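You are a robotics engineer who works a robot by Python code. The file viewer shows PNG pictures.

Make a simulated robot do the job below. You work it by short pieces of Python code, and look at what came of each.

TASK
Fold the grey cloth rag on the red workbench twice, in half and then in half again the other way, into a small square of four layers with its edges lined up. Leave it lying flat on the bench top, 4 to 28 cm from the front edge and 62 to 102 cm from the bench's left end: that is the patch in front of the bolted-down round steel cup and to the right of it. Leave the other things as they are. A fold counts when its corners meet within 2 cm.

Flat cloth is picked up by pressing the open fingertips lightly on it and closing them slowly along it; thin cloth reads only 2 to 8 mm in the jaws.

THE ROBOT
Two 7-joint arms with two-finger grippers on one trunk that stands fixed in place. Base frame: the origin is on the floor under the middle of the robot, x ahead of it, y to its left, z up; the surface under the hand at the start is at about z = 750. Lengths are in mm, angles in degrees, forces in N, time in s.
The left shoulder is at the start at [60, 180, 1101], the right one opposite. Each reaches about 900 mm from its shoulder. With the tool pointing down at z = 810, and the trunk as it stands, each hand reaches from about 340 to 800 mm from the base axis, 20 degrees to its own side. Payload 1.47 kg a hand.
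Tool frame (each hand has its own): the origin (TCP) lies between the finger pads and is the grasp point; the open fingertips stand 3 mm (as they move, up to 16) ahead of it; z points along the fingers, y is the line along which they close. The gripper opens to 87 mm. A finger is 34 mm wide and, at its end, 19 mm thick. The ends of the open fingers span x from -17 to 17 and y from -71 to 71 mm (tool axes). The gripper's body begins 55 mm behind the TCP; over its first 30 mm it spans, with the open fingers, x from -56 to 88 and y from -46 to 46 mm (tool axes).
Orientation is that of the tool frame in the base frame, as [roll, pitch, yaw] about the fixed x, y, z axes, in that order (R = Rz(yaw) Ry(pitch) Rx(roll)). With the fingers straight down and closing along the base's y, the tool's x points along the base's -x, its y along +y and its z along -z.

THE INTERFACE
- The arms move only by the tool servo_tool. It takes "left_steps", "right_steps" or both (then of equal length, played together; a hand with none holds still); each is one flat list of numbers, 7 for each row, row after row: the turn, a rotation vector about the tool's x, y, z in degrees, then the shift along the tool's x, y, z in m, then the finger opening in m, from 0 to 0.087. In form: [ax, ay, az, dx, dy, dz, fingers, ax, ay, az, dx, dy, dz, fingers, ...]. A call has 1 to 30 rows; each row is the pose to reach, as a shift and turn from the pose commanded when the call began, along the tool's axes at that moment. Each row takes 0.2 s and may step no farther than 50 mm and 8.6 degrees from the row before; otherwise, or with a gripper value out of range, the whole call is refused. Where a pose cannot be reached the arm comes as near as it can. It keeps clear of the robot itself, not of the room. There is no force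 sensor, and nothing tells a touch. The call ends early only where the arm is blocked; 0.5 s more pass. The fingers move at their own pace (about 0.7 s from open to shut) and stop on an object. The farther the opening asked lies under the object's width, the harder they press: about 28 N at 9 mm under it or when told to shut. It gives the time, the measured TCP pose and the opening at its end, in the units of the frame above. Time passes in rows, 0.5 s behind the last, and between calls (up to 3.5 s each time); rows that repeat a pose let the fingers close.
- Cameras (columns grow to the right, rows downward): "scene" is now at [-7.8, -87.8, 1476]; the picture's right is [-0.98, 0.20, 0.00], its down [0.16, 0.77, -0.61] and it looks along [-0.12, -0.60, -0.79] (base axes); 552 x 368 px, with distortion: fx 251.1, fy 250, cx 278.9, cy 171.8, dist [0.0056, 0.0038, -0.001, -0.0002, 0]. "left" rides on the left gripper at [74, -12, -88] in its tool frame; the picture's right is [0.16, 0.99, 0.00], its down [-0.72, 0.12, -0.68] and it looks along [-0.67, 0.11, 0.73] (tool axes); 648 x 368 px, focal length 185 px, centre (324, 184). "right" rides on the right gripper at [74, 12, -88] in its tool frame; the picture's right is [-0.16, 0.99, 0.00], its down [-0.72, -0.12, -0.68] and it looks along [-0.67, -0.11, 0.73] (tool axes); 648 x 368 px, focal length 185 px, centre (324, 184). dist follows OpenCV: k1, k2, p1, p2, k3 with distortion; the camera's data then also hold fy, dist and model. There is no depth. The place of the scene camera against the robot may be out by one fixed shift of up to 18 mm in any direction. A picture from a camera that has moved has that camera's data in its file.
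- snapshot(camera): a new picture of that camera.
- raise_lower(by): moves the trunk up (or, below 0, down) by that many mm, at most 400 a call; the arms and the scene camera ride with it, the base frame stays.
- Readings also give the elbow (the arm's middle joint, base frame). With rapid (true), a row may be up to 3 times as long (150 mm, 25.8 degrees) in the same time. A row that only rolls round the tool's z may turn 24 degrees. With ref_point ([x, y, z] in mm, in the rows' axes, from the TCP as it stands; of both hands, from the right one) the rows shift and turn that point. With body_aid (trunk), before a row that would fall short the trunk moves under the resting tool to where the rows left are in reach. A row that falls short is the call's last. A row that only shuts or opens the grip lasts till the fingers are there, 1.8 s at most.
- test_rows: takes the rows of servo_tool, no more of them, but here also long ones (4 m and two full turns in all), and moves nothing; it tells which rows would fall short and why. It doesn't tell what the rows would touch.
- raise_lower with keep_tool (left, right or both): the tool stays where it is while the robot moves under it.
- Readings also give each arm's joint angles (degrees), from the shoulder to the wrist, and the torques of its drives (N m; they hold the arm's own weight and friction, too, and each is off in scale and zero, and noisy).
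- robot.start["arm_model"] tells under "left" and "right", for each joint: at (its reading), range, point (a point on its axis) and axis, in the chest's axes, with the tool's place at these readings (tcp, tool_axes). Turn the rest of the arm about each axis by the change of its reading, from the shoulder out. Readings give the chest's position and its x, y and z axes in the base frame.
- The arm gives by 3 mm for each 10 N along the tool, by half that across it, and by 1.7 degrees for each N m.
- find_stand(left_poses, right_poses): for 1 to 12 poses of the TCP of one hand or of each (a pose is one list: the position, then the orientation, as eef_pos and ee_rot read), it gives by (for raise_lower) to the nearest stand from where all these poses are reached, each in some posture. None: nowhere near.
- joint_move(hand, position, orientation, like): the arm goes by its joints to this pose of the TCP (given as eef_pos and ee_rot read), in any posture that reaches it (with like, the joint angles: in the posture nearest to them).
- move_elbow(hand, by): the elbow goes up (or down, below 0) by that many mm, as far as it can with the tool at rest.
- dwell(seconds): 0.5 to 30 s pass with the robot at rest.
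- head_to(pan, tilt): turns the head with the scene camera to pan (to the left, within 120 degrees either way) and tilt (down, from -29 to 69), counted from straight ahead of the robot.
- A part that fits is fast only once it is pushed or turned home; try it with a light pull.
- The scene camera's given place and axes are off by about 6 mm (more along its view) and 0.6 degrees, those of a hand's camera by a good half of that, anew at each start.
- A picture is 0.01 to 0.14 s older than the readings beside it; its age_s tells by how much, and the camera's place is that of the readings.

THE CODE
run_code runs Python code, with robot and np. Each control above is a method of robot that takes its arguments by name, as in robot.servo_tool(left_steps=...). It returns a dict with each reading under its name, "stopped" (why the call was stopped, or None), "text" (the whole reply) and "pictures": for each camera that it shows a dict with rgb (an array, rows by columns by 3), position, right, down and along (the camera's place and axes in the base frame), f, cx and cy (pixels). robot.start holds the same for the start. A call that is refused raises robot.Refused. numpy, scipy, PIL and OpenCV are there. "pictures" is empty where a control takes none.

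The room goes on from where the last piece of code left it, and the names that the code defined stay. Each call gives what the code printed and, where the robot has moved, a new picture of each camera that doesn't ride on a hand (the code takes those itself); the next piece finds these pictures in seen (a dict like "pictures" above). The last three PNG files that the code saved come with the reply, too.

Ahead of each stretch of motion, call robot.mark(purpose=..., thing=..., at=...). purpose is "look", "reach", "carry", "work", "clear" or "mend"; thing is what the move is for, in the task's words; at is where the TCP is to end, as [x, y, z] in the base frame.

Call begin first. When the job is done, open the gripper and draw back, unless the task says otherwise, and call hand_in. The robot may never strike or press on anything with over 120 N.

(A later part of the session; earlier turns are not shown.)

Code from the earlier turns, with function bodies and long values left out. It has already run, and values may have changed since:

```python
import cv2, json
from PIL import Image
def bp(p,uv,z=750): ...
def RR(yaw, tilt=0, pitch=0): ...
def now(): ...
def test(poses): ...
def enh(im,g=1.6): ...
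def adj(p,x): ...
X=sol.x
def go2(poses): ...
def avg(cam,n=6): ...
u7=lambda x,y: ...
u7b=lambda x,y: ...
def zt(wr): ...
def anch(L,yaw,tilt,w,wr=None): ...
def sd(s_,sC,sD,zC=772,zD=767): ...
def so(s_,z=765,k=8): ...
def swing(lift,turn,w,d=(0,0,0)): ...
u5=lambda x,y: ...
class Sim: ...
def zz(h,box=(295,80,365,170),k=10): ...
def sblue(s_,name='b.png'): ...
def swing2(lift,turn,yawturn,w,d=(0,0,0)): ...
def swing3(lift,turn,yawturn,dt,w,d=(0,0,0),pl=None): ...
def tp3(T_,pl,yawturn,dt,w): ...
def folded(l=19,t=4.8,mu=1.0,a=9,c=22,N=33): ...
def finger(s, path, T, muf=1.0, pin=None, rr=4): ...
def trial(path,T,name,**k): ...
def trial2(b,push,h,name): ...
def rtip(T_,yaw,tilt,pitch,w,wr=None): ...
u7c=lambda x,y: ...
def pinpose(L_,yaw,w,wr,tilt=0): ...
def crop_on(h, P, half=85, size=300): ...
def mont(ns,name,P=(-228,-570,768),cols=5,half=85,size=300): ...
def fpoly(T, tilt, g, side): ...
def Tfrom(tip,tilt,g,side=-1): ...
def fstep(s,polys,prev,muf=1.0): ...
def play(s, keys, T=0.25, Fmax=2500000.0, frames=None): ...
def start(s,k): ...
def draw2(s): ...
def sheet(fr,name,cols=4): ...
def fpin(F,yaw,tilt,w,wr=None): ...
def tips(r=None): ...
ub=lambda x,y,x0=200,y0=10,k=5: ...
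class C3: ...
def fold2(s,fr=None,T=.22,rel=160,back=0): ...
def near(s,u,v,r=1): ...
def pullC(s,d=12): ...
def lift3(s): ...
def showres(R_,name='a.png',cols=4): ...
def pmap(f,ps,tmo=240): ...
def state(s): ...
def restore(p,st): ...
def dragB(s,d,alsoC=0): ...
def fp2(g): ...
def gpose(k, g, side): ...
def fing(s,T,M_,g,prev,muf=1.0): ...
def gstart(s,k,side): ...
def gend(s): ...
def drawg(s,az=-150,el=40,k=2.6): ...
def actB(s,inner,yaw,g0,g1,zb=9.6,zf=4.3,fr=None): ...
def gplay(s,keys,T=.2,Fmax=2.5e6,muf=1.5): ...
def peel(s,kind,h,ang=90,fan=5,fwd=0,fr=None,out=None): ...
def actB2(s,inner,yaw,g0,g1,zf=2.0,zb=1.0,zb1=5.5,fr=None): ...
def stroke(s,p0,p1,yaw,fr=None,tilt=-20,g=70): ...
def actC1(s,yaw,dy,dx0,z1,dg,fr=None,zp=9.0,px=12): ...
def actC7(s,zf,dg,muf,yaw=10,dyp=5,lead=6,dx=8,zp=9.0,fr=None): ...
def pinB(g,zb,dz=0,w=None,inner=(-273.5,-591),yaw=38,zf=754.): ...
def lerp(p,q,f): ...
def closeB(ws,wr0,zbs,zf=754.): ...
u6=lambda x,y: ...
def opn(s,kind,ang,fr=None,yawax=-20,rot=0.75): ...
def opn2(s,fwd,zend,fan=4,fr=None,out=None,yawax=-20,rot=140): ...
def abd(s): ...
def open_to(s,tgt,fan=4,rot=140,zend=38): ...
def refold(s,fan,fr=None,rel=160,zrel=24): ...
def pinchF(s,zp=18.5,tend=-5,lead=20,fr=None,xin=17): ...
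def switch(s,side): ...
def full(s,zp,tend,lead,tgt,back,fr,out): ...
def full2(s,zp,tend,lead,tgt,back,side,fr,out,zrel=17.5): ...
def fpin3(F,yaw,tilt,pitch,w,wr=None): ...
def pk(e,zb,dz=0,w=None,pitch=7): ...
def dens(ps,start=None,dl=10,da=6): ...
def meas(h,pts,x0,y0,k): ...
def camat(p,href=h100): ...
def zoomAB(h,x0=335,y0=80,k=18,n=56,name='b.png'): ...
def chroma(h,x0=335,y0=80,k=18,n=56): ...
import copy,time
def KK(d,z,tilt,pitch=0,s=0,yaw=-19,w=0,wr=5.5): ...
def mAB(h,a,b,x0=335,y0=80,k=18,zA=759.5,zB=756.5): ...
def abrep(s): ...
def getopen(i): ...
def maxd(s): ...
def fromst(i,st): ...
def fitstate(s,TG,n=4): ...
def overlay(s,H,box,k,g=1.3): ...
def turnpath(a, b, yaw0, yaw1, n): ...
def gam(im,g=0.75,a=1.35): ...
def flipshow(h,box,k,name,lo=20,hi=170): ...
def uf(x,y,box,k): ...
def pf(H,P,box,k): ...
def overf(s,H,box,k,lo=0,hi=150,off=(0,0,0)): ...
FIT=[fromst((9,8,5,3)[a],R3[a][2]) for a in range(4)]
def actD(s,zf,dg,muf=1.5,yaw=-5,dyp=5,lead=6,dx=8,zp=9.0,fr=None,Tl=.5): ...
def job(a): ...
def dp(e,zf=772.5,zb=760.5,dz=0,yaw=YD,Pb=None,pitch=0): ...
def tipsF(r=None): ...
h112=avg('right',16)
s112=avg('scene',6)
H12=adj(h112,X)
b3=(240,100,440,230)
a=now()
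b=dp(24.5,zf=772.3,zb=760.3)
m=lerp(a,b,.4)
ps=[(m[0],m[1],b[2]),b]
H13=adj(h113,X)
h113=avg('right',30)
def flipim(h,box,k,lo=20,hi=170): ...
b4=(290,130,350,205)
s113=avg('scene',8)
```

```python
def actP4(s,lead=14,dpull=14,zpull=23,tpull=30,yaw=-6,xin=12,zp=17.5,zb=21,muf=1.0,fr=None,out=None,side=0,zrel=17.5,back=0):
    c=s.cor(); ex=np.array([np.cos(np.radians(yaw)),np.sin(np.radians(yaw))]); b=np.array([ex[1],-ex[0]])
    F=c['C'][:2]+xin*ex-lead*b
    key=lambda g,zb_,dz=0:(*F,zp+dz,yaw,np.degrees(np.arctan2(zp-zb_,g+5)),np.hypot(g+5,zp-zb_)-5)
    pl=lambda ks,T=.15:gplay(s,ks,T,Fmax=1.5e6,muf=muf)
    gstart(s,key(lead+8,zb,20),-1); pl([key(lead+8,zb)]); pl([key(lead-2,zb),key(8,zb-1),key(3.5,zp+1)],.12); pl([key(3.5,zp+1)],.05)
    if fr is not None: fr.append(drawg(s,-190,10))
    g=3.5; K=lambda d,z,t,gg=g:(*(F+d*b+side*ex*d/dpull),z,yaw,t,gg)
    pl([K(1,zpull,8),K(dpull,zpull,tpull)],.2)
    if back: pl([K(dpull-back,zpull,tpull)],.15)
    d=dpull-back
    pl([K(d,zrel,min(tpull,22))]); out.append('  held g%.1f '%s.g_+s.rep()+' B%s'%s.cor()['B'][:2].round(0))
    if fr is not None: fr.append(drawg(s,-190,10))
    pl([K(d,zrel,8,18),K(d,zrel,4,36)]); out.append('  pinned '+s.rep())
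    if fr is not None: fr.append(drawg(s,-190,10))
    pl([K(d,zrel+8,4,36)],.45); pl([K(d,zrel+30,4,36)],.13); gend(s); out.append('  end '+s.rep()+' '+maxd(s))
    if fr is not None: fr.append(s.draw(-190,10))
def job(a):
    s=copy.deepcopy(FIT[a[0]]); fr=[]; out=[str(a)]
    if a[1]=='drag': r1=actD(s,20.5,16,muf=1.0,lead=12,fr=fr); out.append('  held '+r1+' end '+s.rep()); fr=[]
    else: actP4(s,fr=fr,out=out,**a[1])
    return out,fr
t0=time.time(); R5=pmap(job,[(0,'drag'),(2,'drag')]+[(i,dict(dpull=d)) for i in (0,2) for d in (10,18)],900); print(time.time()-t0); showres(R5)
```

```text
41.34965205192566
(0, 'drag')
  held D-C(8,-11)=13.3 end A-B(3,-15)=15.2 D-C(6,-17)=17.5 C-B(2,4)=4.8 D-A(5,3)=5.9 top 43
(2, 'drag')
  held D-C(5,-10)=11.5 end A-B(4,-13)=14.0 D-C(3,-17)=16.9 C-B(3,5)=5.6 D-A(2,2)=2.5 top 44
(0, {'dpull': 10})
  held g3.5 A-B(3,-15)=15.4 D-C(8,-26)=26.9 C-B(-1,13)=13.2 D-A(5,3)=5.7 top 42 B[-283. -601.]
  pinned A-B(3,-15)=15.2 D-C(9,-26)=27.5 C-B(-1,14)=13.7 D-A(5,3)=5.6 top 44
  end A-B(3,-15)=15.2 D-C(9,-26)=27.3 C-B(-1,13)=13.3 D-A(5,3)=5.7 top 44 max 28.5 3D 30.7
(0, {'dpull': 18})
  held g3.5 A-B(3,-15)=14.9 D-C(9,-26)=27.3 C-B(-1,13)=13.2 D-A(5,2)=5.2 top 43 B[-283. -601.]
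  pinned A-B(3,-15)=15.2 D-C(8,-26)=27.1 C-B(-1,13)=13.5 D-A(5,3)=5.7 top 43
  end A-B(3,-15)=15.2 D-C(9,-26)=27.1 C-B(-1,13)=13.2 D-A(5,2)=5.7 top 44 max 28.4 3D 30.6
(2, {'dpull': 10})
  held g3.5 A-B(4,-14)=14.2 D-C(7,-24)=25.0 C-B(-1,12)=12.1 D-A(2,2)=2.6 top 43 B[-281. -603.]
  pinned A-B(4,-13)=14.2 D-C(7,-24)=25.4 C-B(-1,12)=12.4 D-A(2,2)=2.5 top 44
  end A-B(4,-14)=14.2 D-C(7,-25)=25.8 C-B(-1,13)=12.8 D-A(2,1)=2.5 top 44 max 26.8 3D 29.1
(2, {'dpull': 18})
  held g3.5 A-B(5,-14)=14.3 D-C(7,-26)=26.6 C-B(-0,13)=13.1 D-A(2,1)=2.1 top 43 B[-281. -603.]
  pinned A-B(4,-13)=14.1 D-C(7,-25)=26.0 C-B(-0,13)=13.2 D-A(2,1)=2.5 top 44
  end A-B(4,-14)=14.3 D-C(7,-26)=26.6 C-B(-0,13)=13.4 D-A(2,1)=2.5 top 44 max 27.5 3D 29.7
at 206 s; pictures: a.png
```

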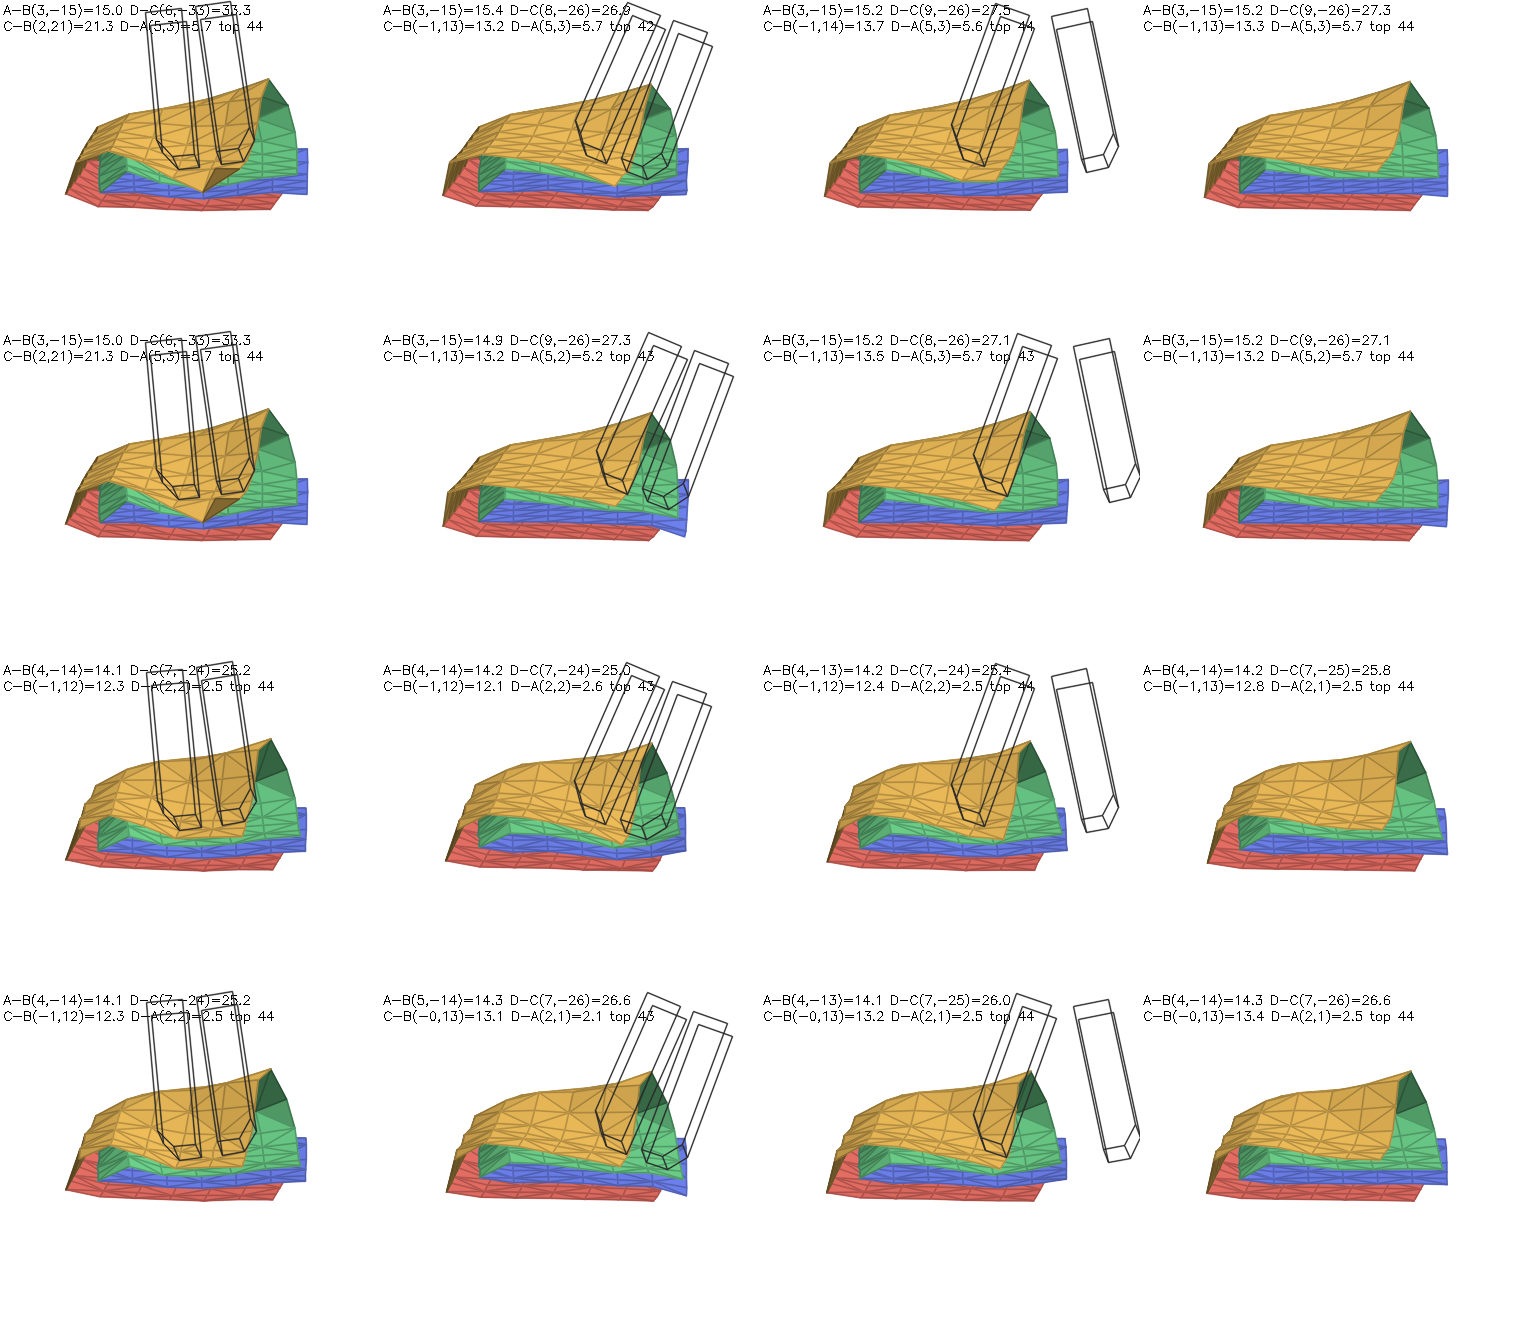

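```python
def job(a):
    s=copy.deepcopy(FIT[a[0]]); s.mu=a[1]; fr=[]; out=[str(a)]
    if a[3]=='drag': r1=actD(s,21.5,8,muf=a[2],lead=12,fr=fr); out.append('  held '+r1+' end '+s.rep()); fr=[]
    else: actP4(s,fr=fr,out=out,muf=a[2],**a[3])
    return out,fr
t0=time.time(); R5=pmap(job,[(2,1.0,0.6,'drag'),(2,1.5,1.0,'drag'),(2,2.0,1.0,'drag'),(2,1.0,0.8,'drag')]+[(i,1.5,1.0,dict(dpull=14,zp=16,zb=zb,lead=16)) for i in (0,2) for zb in (15.5,17)],900); print(time.time()-t0); showres(R5)
```

```text
50.97674036026001
(2, 1.0, 0.6, 'drag')
  held D-C(6,-21)=21.6 end A-B(4,-14)=14.1 D-C(5,-23)=23.8 C-B(1,11)=11.1 D-A(2,1)=2.4 top 44
(2, 1.5, 1.0, 'drag')
  held D-C(6,-19)=19.6 end A-B(4,-14)=14.1 D-C(5,-22)=23.0 C-B(1,10)=10.4 D-A(2,1)=2.4 top 44
(2, 2.0, 1.0, 'drag')
  held D-C(6,-19)=19.8 end A-B(4,-14)=14.1 D-C(5,-23)=23.4 C-B(1,11)=10.8 D-A(2,1)=2.4 top 44
(2, 1.0, 0.8, 'drag')
  held D-C(6,-19)=19.5 end A-B(4,-14)=14.1 D-C(5,-22)=23.0 C-B(1,10)=10.3 D-A(2,1)=2.4 top 43
(0, 1.5, 1.0, {'dpull': 14, 'zp': 16, 'zb': 15.5, 'lead': 16})
  held g4.8 A-B(4,-15)=15.4 D-C(9,-23)=25.0 C-B(1,11)=10.9 D-A(6,2)=6.0 top 45 B[-282. -606.]
  pinned A-B(4,-15)=15.3 D-C(8,-16)=18.5 C-B(1,4)=4.4 D-A(5,3)=5.9 top 44
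  end A-B(4,-15)=15.3 D-C(8,-17)=18.6 C-B(2,4)=4.7 D-A(6,2)=6.0 top 44 max 19.1 3D 22.5
(0, 1.5, 1.0, {'dpull': 14, 'zp': 16, 'zb': 17, 'lead': 16})
  held g4.8 A-B(4,-15)=15.4 D-C(8,-23)=24.7 C-B(1,11)=10.6 D-A(5,2)=5.9 top 45 B[-282. -605.]
  pinned A-B(4,-15)=15.3 D-C(8,-16)=18.2 C-B(1,4)=4.2 D-A(5,3)=5.9 top 44
  end A-B(4,-15)=15.3 D-C(8,-17)=18.5 C-B(2,4)=4.7 D-A(6,2)=6.0 top 44 max 19.1 3D 22.4
(2, 1.5, 1.0, {'dpull': 14, 'zp': 16, 'zb': 15.5, 'lead': 16})
  held g5.3 A-B(4,-14)=14.3 D-C(-1,-21)=21.0 C-B(7,9)=11.4 D-A(2,2)=2.4 top 38 B[-282. -605.]
  pinned A-B(4,-13)=13.9 D-C(5,-16)=16.4 C-B(1,4)=3.9 D-A(2,2)=2.4 top 45
  end A-B(4,-13)=14.1 D-C(4,-16)=17.1 C-B(2,4)=4.7 D-A(2,1)=2.4 top 44 max 17.8 3D 21.2
(2, 1.5, 1.0, {'dpull': 14, 'zp': 16, 'zb': 17, 'lead': 16})
  held g4.9 A-B(4,-14)=14.3 D-C(7,-22)=23.3 C-B(0,10)=10.1 D-A(2,1)=2.6 top 45 B[-282. -605.]
  pinned A-B(5,-13)=13.9 D-C(6,-16)=16.9 C-B(1,4)=4.1 D-A(2,1)=2.6 top 45
  end A-B(5,-13)=14.1 D-C(5,-17)=17.4 C-B(2,4)=5.0 D-A(2,1)=2.6 top 44 max 18.0 3D 21.3
at 206 s; pictures: a.png
```

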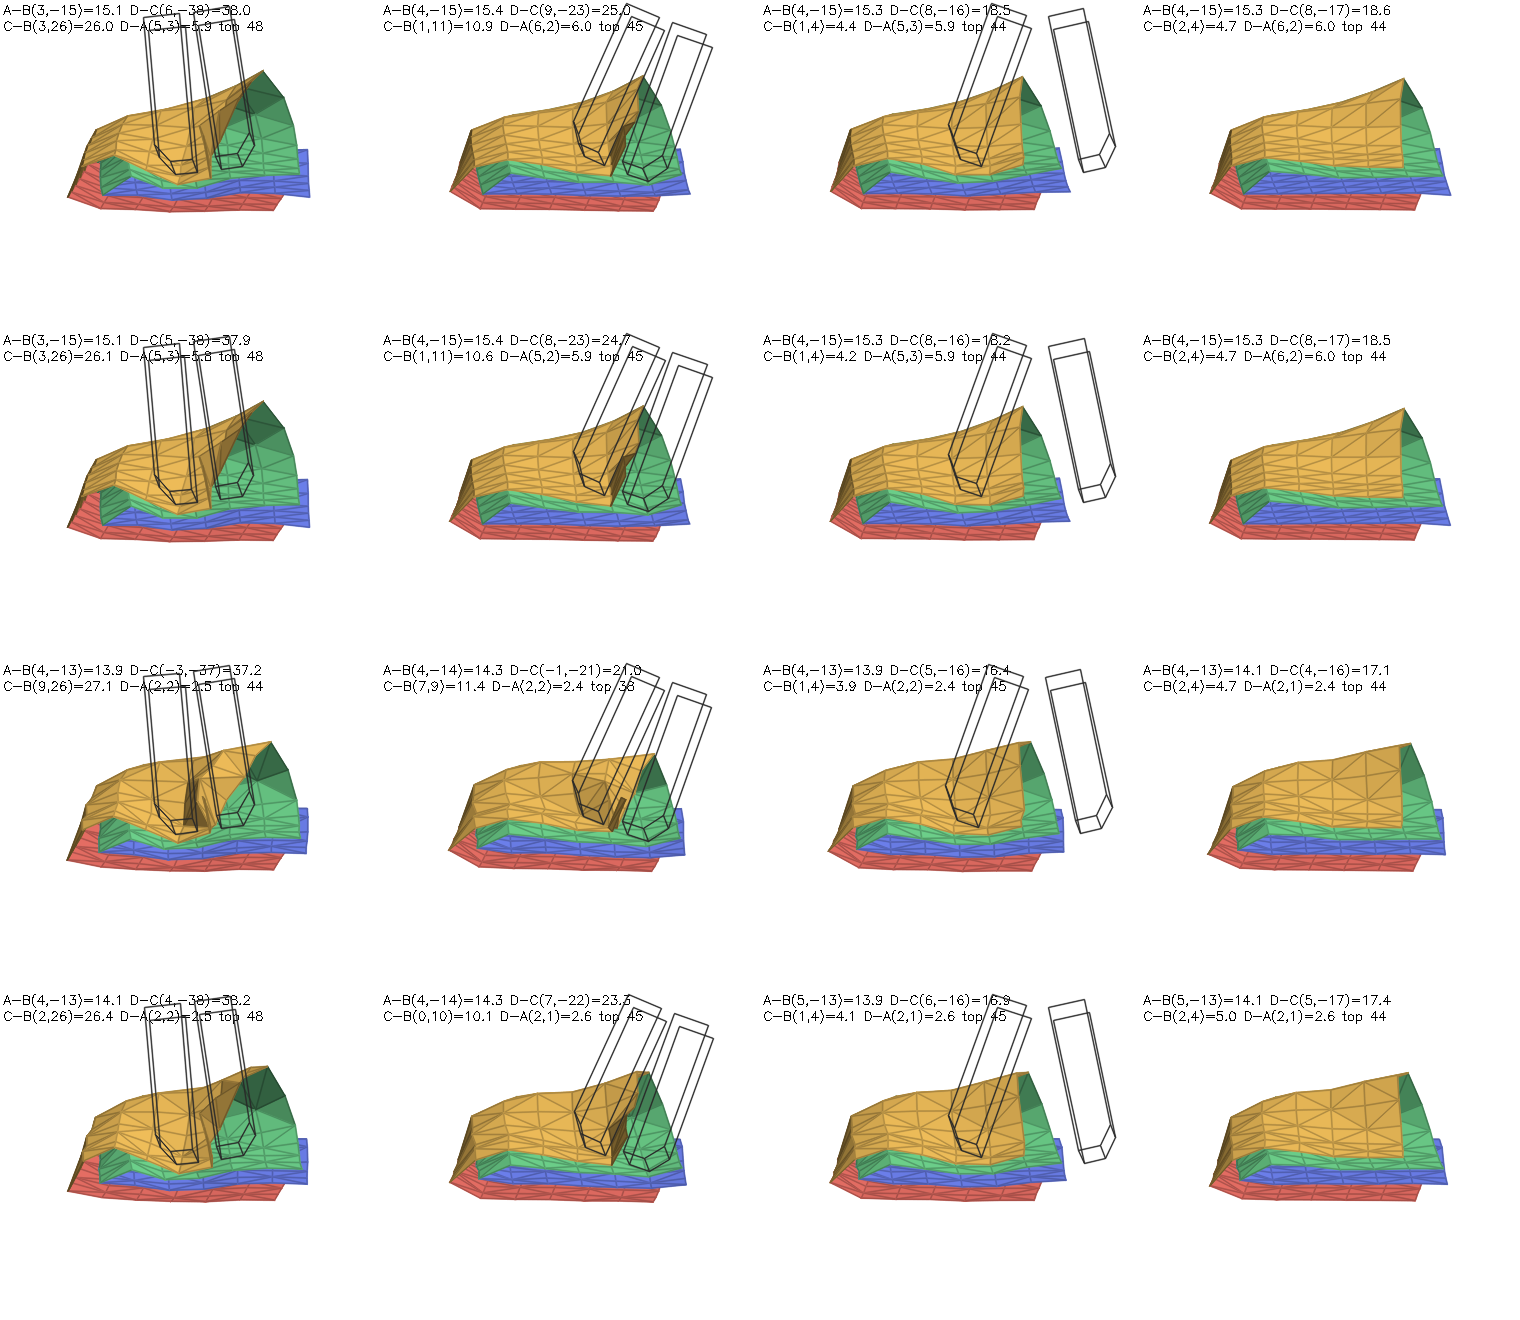

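```python
def actN1(s,push=8,zf=8,rise=0,yaw=-15,dx=10,muf=1.0,fr=None,out=None):
    c=s.cor(); ex=np.array([np.cos(np.radians(yaw)),np.sin(np.radians(yaw))]); b=np.array([ex[1],-ex[0]]); zp=9
    p=c['D'][:2]+dx*ex-6*b; Q=s.x[:,:2]-p; m=abs(Q@ex)<18; g0=(-Q[m]@b).max()+2.7
    k=lambda g,z,dz=0:(*p,zp+dz,yaw,np.degrees(np.arctan2(z-zp,g+5)),np.hypot(g+5,z-zp)-5)
    pl=lambda ks,T=.2:gplay(s,ks,T,muf=muf)
    gstart(s,k(g0+8,zf,25),1); pl([k(g0+8,zf),k(g0,zf),k(g0-push,zf+rise)]); out.append('  held g0 %.0f '%g0+s.rep())
    if fr is not None: fr.append(drawg(s,-190,10))
    pl([k(g0+8,zf+rise)],.4); pl([k(g0+8,zf+rise,25)]); gend(s); out.append('  end '+s.rep()+' '+maxd(s))
def job(a):
    s=copy.deepcopy(FIT[a[0]]); s.mu=a[1]; fr=[]; out=[str(a)]
    if 'push' in a[3]: actN1(s,fr=fr,out=out,muf=a[2],**a[3])
    else: actP4(s,fr=fr,out=out,muf=a[2],**a[3]); fr=fr[1:2]; out=[out[0],out[1],out[3]]
    return out,fr
base=dict(zp=16,zb=16.5,lead=16,yaw=-12)
J=[(i,1.5,1.0,dict(push=p,zf=zf,rise=r)) for i in (0,2) for p,zf,r in ((8,6,0),(12,8,8))]+[(i,1.5,1.0,dict(base,**v)) for i in (0,2) for v in (dict(dpull=20,side=0),dict(dpull=20,side=7),dict(dpull=18,zpull=30,side=4),dict(dpull=18,zpull=20,tpull=15,side=4))]
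t0=time.time(); R5=pmap(job,J,900); print(time.time()-t0); showres(R5)
```

```text
99.53588795661926
(0, 1.5, 1.0, {'push': 8, 'zf': 6, 'rise': 0})
  held g0 86 A-B(3,-14)=14.4 D-C(8,-19)=20.7 C-B(0,7)=7.4 D-A(5,2)=5.9 top 40
  end A-B(3,-14)=14.7 D-C(7,-20)=21.6 C-B(0,9)=8.8 D-A(5,3)=5.5 top 43 max 23.4 3D 26.1
(0, 1.5, 1.0, {'push': 12, 'zf': 8, 'rise': 8})
  held g0 86 A-B(3,-14)=14.2 D-C(6,-17)=18.0 C-B(3,6)=6.7 D-A(5,3)=6.2 top 45
  end A-B(3,-15)=15.0 D-C(6,-18)=19.1 C-B(2,6)=6.2 D-A(5,2)=5.7 top 42 max 20.5 3D 23.6
(2, 1.5, 1.0, {'push': 8, 'zf': 6, 'rise': 0})
  held g0 87 A-B(4,-13)=13.4 D-C(6,-19)=20.0 C-B(-0,8)=7.8 D-A(2,2)=2.3 top 40
  end A-B(4,-13)=13.9 D-C(5,-21)=22.0 C-B(0,10)=9.9 D-A(2,2)=2.9 top 43 max 23.5 3D 26.1
(2, 1.5, 1.0, {'push': 12, 'zf': 8, 'rise': 8})
  held g0 87 A-B(5,-12)=13.2 D-C(5,-18)=18.6 C-B(1,7)=7.2 D-A(2,2)=2.5 top 46
  end A-B(4,-13)=14.0 D-C(4,-20)=20.6 C-B(1,8)=8.1 D-A(2,1)=2.3 top 42 max 21.7 3D 24.6
(0, 1.5, 1.0, {'zp': 16, 'zb': 16.5, 'lead': 16, 'yaw': -12, 'dpull': 20, 'side': 0})
  held g5.1 A-B(4,-15)=15.4 D-C(10,-24)=26.2 C-B(-1,11)=11.4 D-A(5,2)=5.7 top 44 B[-283. -612.]
  end A-B(5,-15)=15.3 D-C(8,-16)=18.3 C-B(2,4)=4.2 D-A(5,2)=5.8 top 43 max 18.8 3D 22.1
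(0, 1.5, 1.0, {'zp': 16, 'zb': 16.5, 'lead': 16, 'yaw': -12, 'dpull': 20, 'side': 7})
  held g5.1 A-B(4,-15)=15.4 D-C(6,-22)=23.3 C-B(4,9)=10.2 D-A(6,2)=6.2 top 42 B[-281. -612.]
  end A-B(4,-15)=15.3 D-C(5,-13)=14.4 C-B(5,1)=5.2 D-A(6,2)=6.2 top 42 max 16.4 3D 19.9
(0, 1.5, 1.0, {'zp': 16, 'zb': 16.5, 'lead': 16, 'yaw': -12, 'dpull': 18, 'zpull': 30, 'side': 4})
  held g5.2 A-B(5,-15)=15.4 D-C(8,-24)=25.4 C-B(2,12)=12.1 D-A(5,2)=5.9 top 42 B[-282. -612.]
  end A-B(5,-15)=15.3 D-C(7,-15)=16.5 C-B(3,3)=4.0 D-A(5,2)=5.9 top 42 max 17.3 3D 21.1
(0, 1.5, 1.0, {'zp': 16, 'zb': 16.5, 'lead': 16, 'yaw': -12, 'dpull': 18, 'zpull': 20, 'tpull': 15, 'side': 4})
  held g5.3 A-B(6,-14)=15.4 D-C(13,-32)=34.9 C-B(-3,22)=22.0 D-A(5,4)=6.0 top 44 B[-277. -621.]
  end A-B(6,-14)=15.4 D-C(13,-21)=24.9 C-B(-2,11)=10.8 D-A(5,3)=6.0 top 43 max 26.0 3D 28.6
(2, 1.5, 1.0, {'zp': 16, 'zb': 16.5, 'lead': 16, 'yaw': -12, 'dpull': 20, 'side': 0})
  held g5.1 A-B(5,-13)=14.2 D-C(8,-23)=24.7 C-B(-1,11)=11.0 D-A(2,1)=2.4 top 43 B[-282. -612.]
  end A-B(5,-13)=14.0 D-C(6,-17)=17.5 C-B(2,5)=4.8 D-A(2,1)=2.6 top 43 max 17.9 3D 21.3
(2, 1.5, 1.0, {'zp': 16, 'zb': 16.5, 'lead': 16, 'yaw': -12, 'dpull': 20, 'side': 7})
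  held g5.0 A-B(5,-13)=14.2 D-C(3,-22)=21.9 C-B(4,9)=9.9 D-A(3,1)=2.8 top 45 B[-281. -611.]
  end A-B(5,-13)=14.1 D-C(2,-14)=14.4 C-B(6,2)=5.9 D-A(3,1)=2.9 top 46 max 14.9 3D 18.8
(2, 1.5, 1.0, {'zp': 16, 'zb': 16.5, 'lead': 16, 'yaw': -12, 'dpull': 18, 'zpull': 30, 'side': 4})
  held g5.0 A-B(5,-13)=14.0 D-C(6,-25)=25.6 C-B(1,14)=13.9 D-A(2,2)=2.8 top 44 B[-280. -614.]
  end A-B(6,-13)=14.1 D-C(5,-16)=16.6 C-B(3,4)=5.1 D-A(2,2)=2.7 top 44 max 17.6 3D 21.0
(2, 1.5, 1.0, {'zp': 16, 'zb': 16.5, 'lead': 16, 'yaw': -12, 'dpull': 18, 'zpull': 20, 'tpull': 15, 'side': 4})
  held g5.3 A-B(6,-13)=14.1 D-C(11,-32)=34.1 C-B(-2,22)=21.8 D-A(2,2)=2.6 top 44 B[-276. -620.]
  end A-B(6,-13)=14.3 D-C(10,-22)=24.0 C-B(-1,11)=11.0 D-A(2,2)=2.7 top 44 max 24.9 3D 27.3
at 206 s; pictures: a.png
```

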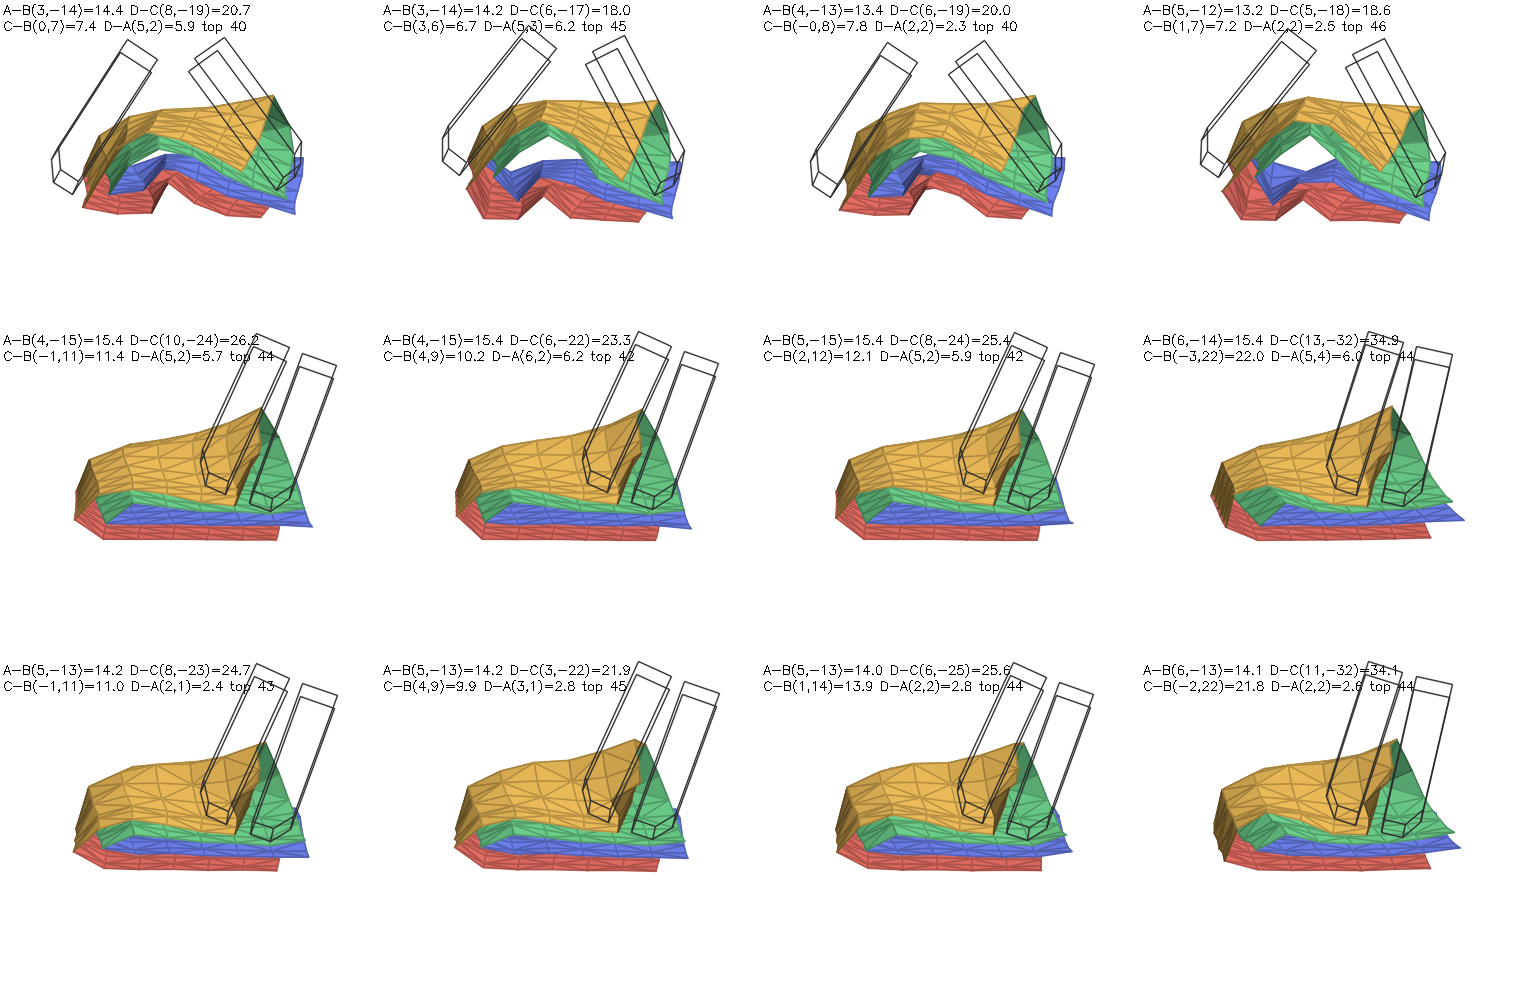

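```python
YP=168; exP=np.array([np.cos(np.radians(-12)),np.sin(np.radians(-12)),0]); bP=np.array([exP[1],-exP[0],0])
def fp(F,tilt,g,yaw=YP,w=None,pitch=0):
    # flipped hand, front (+y) tip at F; tilt>0 leans the hand to the back (as before); g = gap between the tips
    R=RR(yaw,-tilt,pitch); M_=R.as_matrix(); wr=g/1.2
    return (np.array(F,float)-0.6*wr*M_[:,1]-zt(wr)*M_[:,2],R,max(wr-1.3,0) if w is None else w)
F3=np.array([-265.7,-577.4,768.0])
w0=now()[2]; g0=(w0+1.6)*1.2; print(w0,g0)
P,R,w=now()
ps=[(P+[0,0,3.5],R,w),(P+[0,0,9],R,w)]
tgt=fp(F3+[0,0,13],-4,g0,w=w)
ps+=dens([tgt],start=ps[-1],dl=8,da=8)
ps+=[fp(F3+[0,0,6],-4,g0,w=w),fp(F3+[0,0,2],-4,g0,w=w),fp(F3,-4,g0,w=w)]
for p in ps:
    M_=p[1].as_matrix(); wr=g0/1.2; print((p[0]+zt(wr)*M_[:,2]+.6*wr*M_[:,1]).round(1),(p[0]+zt(wr)*M_[:,2]-.6*wr*M_[:,1]).round(1))
t=test(ps)
if 'every row' in t['text']:
    robot.mark(purpose='mend',thing='grey cloth rag',at=[float(v) for v in ps[-1][0].round()])
    r=go2(ps); tipsF()
    h114=avg('right',16); H14=adj(h114,X); s114=avg('scene',6)
    flipshow(h114,b3,7,'a.png',0,170)
```

```text
21.43412144283957 27.640945731407484
[-267.9 -586.   775.9] [-270.5 -610.7  763.7]
[-267.9 -586.   781.4] [-270.5 -610.7  769.2]
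[-267.2 -583.4  781. ] [-270.7 -609.4  772.2]
[-266.6 -581.1  780.7] [-270.9 -607.9  775.4]
[-266.1 -579.1  780.7] [-271.2 -606.3  779. ]
[-265.7 -577.4  781. ] [-271.4 -604.4  782.9]
[-265.7 -577.4  774. ] [-271.4 -604.4  775.9]
[-265.7 -577.4  770. ] [-271.4 -604.4  771.9]
[-265.7 -577.4  768. ] [-271.4 -604.4  769.9]
every row is in reach
stopped None t 208.5 cmd [-268.3 -589.8  784.9] got [-268.8, -588.4, 786.5] [-175.9, 0.3, 168.3] w 23.2
  q [115.3, 43.7, -18.2, 95.3, 53.4, 33.1, -158.2] tau [5.41, -21.86, -2.58, -4.6, -0.29, -0.03, 0.17] elbow [-68.0, -491.9, 1237.7] chest [29.5, 0.7, 1098.9]
front tip [-266.1 -575.9  769.6] back tip [-271.8 -603.1  771.5]
at 208 s; pictures: scene, a.png
```

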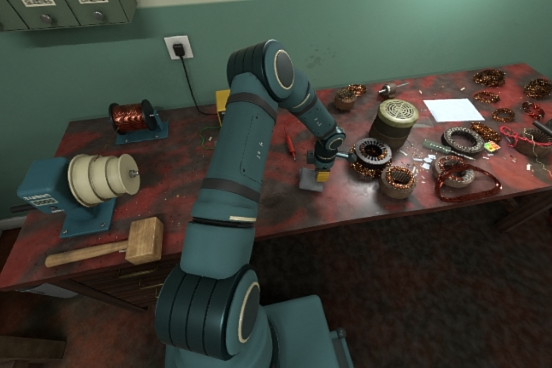

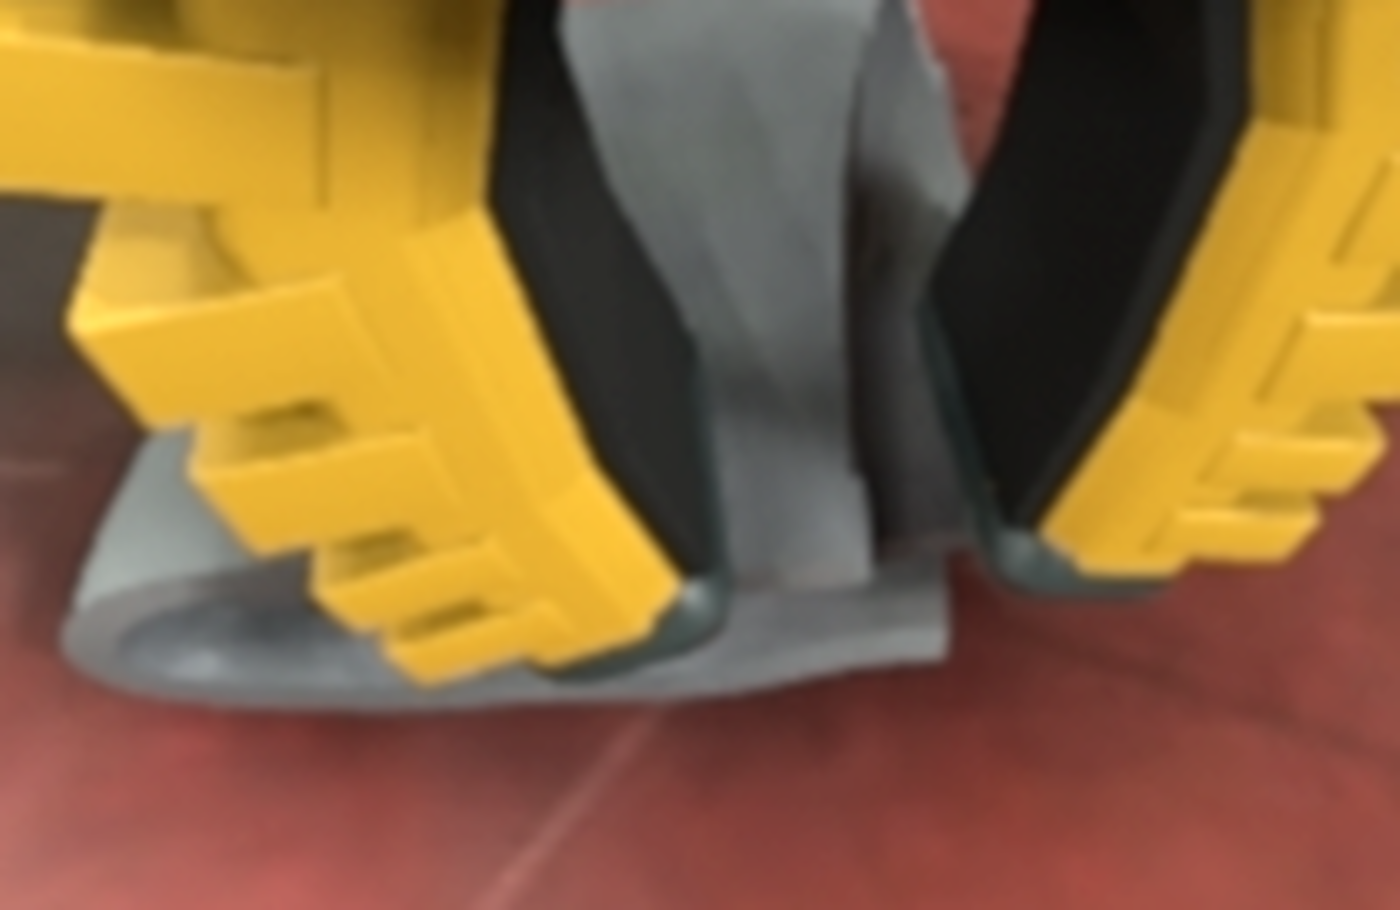

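```python
h114=avg('right',30)
Image.fromarray(flipim(h114,(285,130,350,215),13,15,110)).save('a.png')
for z in (770,773,776,779): print('C',bp(H14,[uf(868,578,b3,7)],z).round(1))
print('B',bp(H14,[uf(948,640,b3,7)],756.5).round(1),'nose',bp(H14,[uf(62,645,b3,7)],763).round(1), np.round(H14['position'],1))
```

```text
C [[-276.8 -590.9  770. ]]
C [[-278.4 -589.8  773. ]]
C [[-280.1 -588.8  776. ]]
C [[-281.8 -587.8  779. ]]
B [[-278.5 -600.3  756.5]] nose [[-256.3 -520.6  763. ]] [-333.9 -556.7  872.1]
at 208 s; pictures: a.png
```

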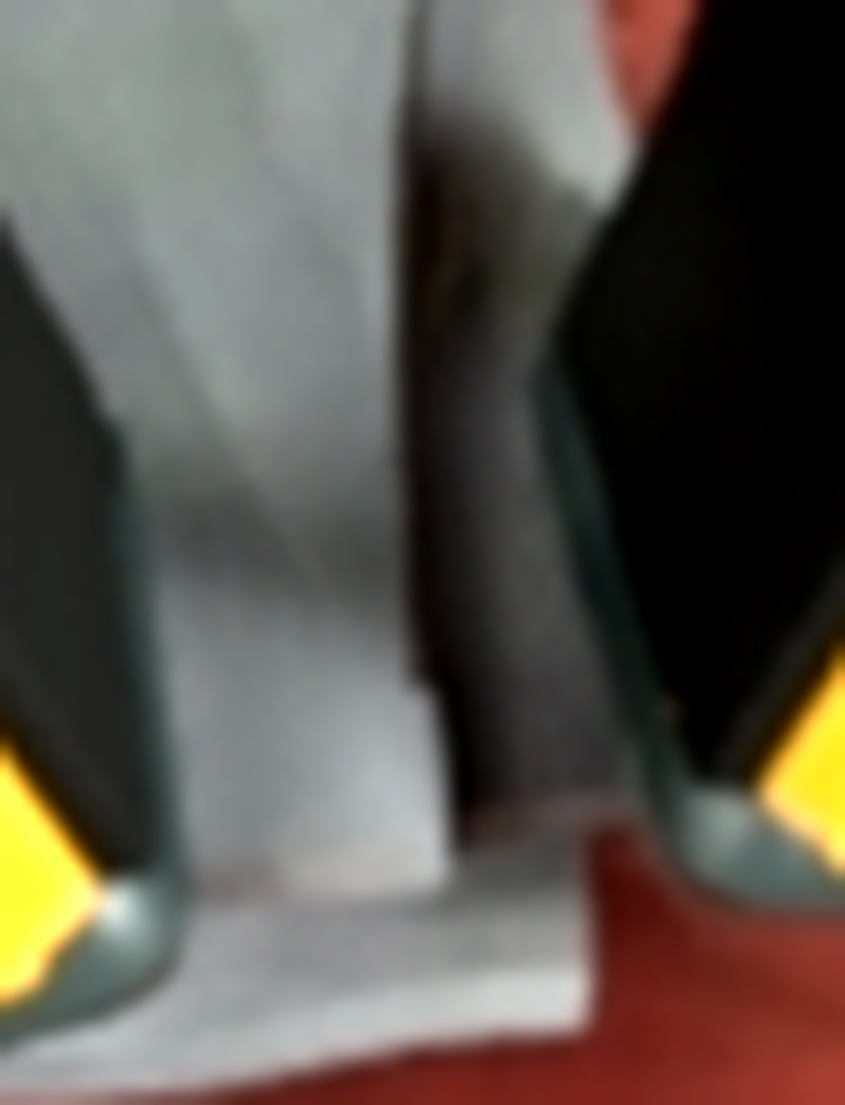

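```python
F3=np.array([-265.9,-576.8,766.5])
p0=fp(F3,0,g0,w=now()[2]); p1=fp(F3,0,21); p2=fp(F3,0,14)
ps=[p0,(lerp(p0,p1,.4)[0],p1[1],p1[2]),(lerp(p1,p2,.3)[0],p1[1],p2[2]),p2]
robot.mark(purpose='mend',thing='grey cloth rag',at=[float(v) for v in ps[-1][0].round()])
r=go2(ps); tipsF()
h115=avg('right',24); H15=adj(h115,X)
flipshow(h115,b3,7,'a.png',0,170)
Image.fromarray(flipim(h115,(285,130,350,215),13,15,110)).save('b.png')
```

```text
stopped None t 209.7 cmd [-267.4 -583.6  782.2] got [-268.5, -583.7, 781.5] [179.8, 0.1, 168.0] w 11.9
  q [113.0, 45.2, -21.6, 93.4, 49.1, 36.8, -153.0] tau [5.64, -22.52, -2.96, -3.97, -0.24, -0.03, 0.1] elbow [-64.7, -498.5, 1230.0] chest [29.6, 0.6, 1098.9]
front tip [-267.  -576.7  765.8] back tip [-269.9 -590.6  765.7]
at 210 s; pictures: scene, a.png, b.png
```

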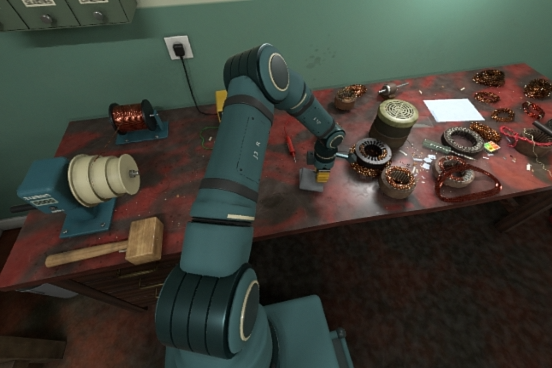

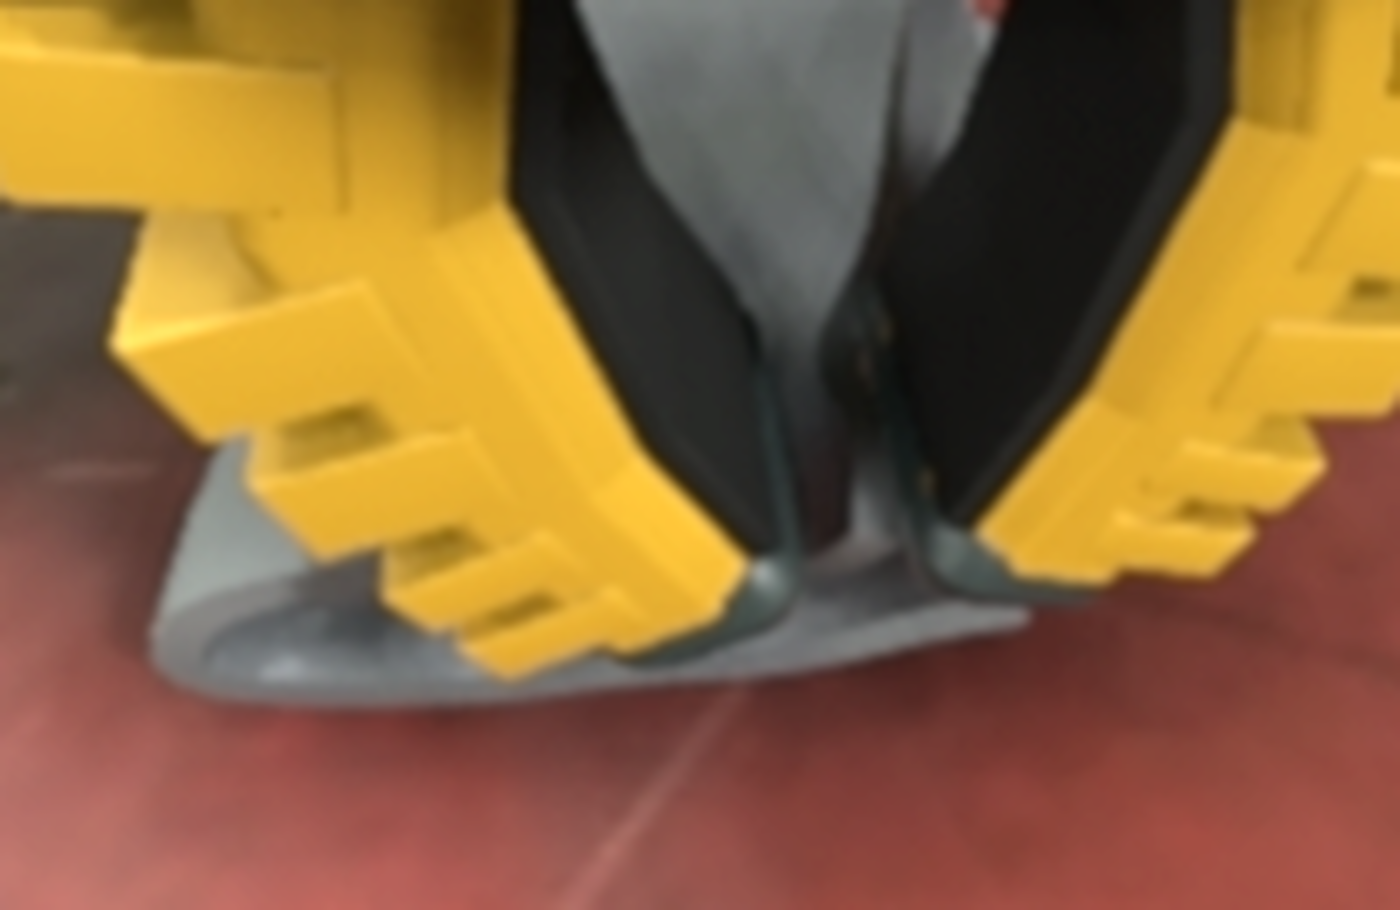

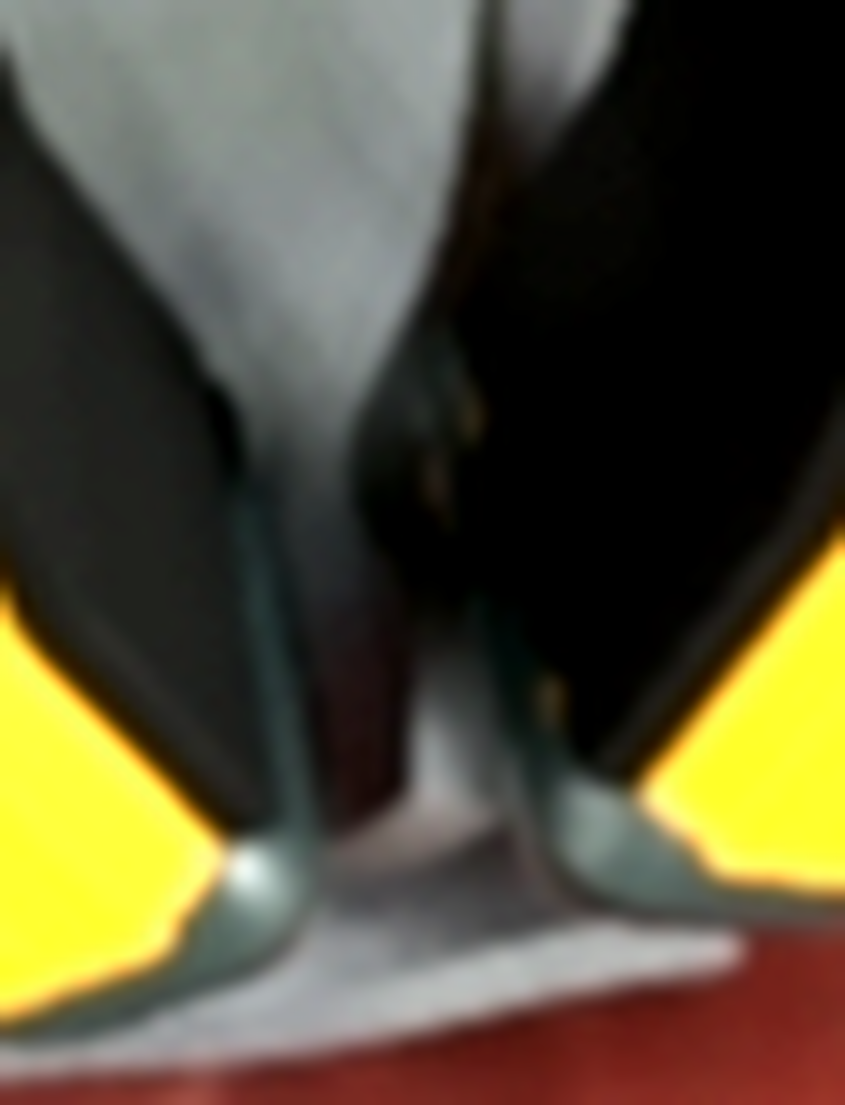

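```python
F3b=F3+[0,0,0.7]
p0=now(); p1=fp(F3b,0,8.5); p2=fp(F3b,0,4,w=0)
ps=[(lerp(p0,p1,.4)[0],p1[1],p1[2]),(lerp(p1,p2,.3)[0],p1[1],0),p2]
robot.mark(purpose='mend',thing='grey cloth rag',at=[float(v) for v in ps[-1][0].round()])
r=go2(ps); tipsF()
h116=avg('right',24); H16=adj(h116,X); s116=avg('scene',6)
flipshow(h116,b3,7,'a.png',0,170)
Image.fromarray(flipim(h116,(285,130,350,215),13,5,110)).save('b.png')
```

```text
stopped None t 210.6 cmd [-266.3 -578.8  782.3] got [-266.2, -578.3, 781.2] [179.8, 0.1, 168.0] w 0.1
  q [113.2, 44.8, -21.2, 94.5, 49.4, 36.1, -153.8] tau [5.25, -22.31, -2.49, -4.3, -0.36, 0.05, 0.14] elbow [-60.7, -497.8, 1232.1] chest [29.5, 0.6, 1098.9]
front tip [-266.2 -578.2  766.5] back tip [-266.2 -578.3  766.5]
at 214 s; pictures: scene, a.png, b.png
```

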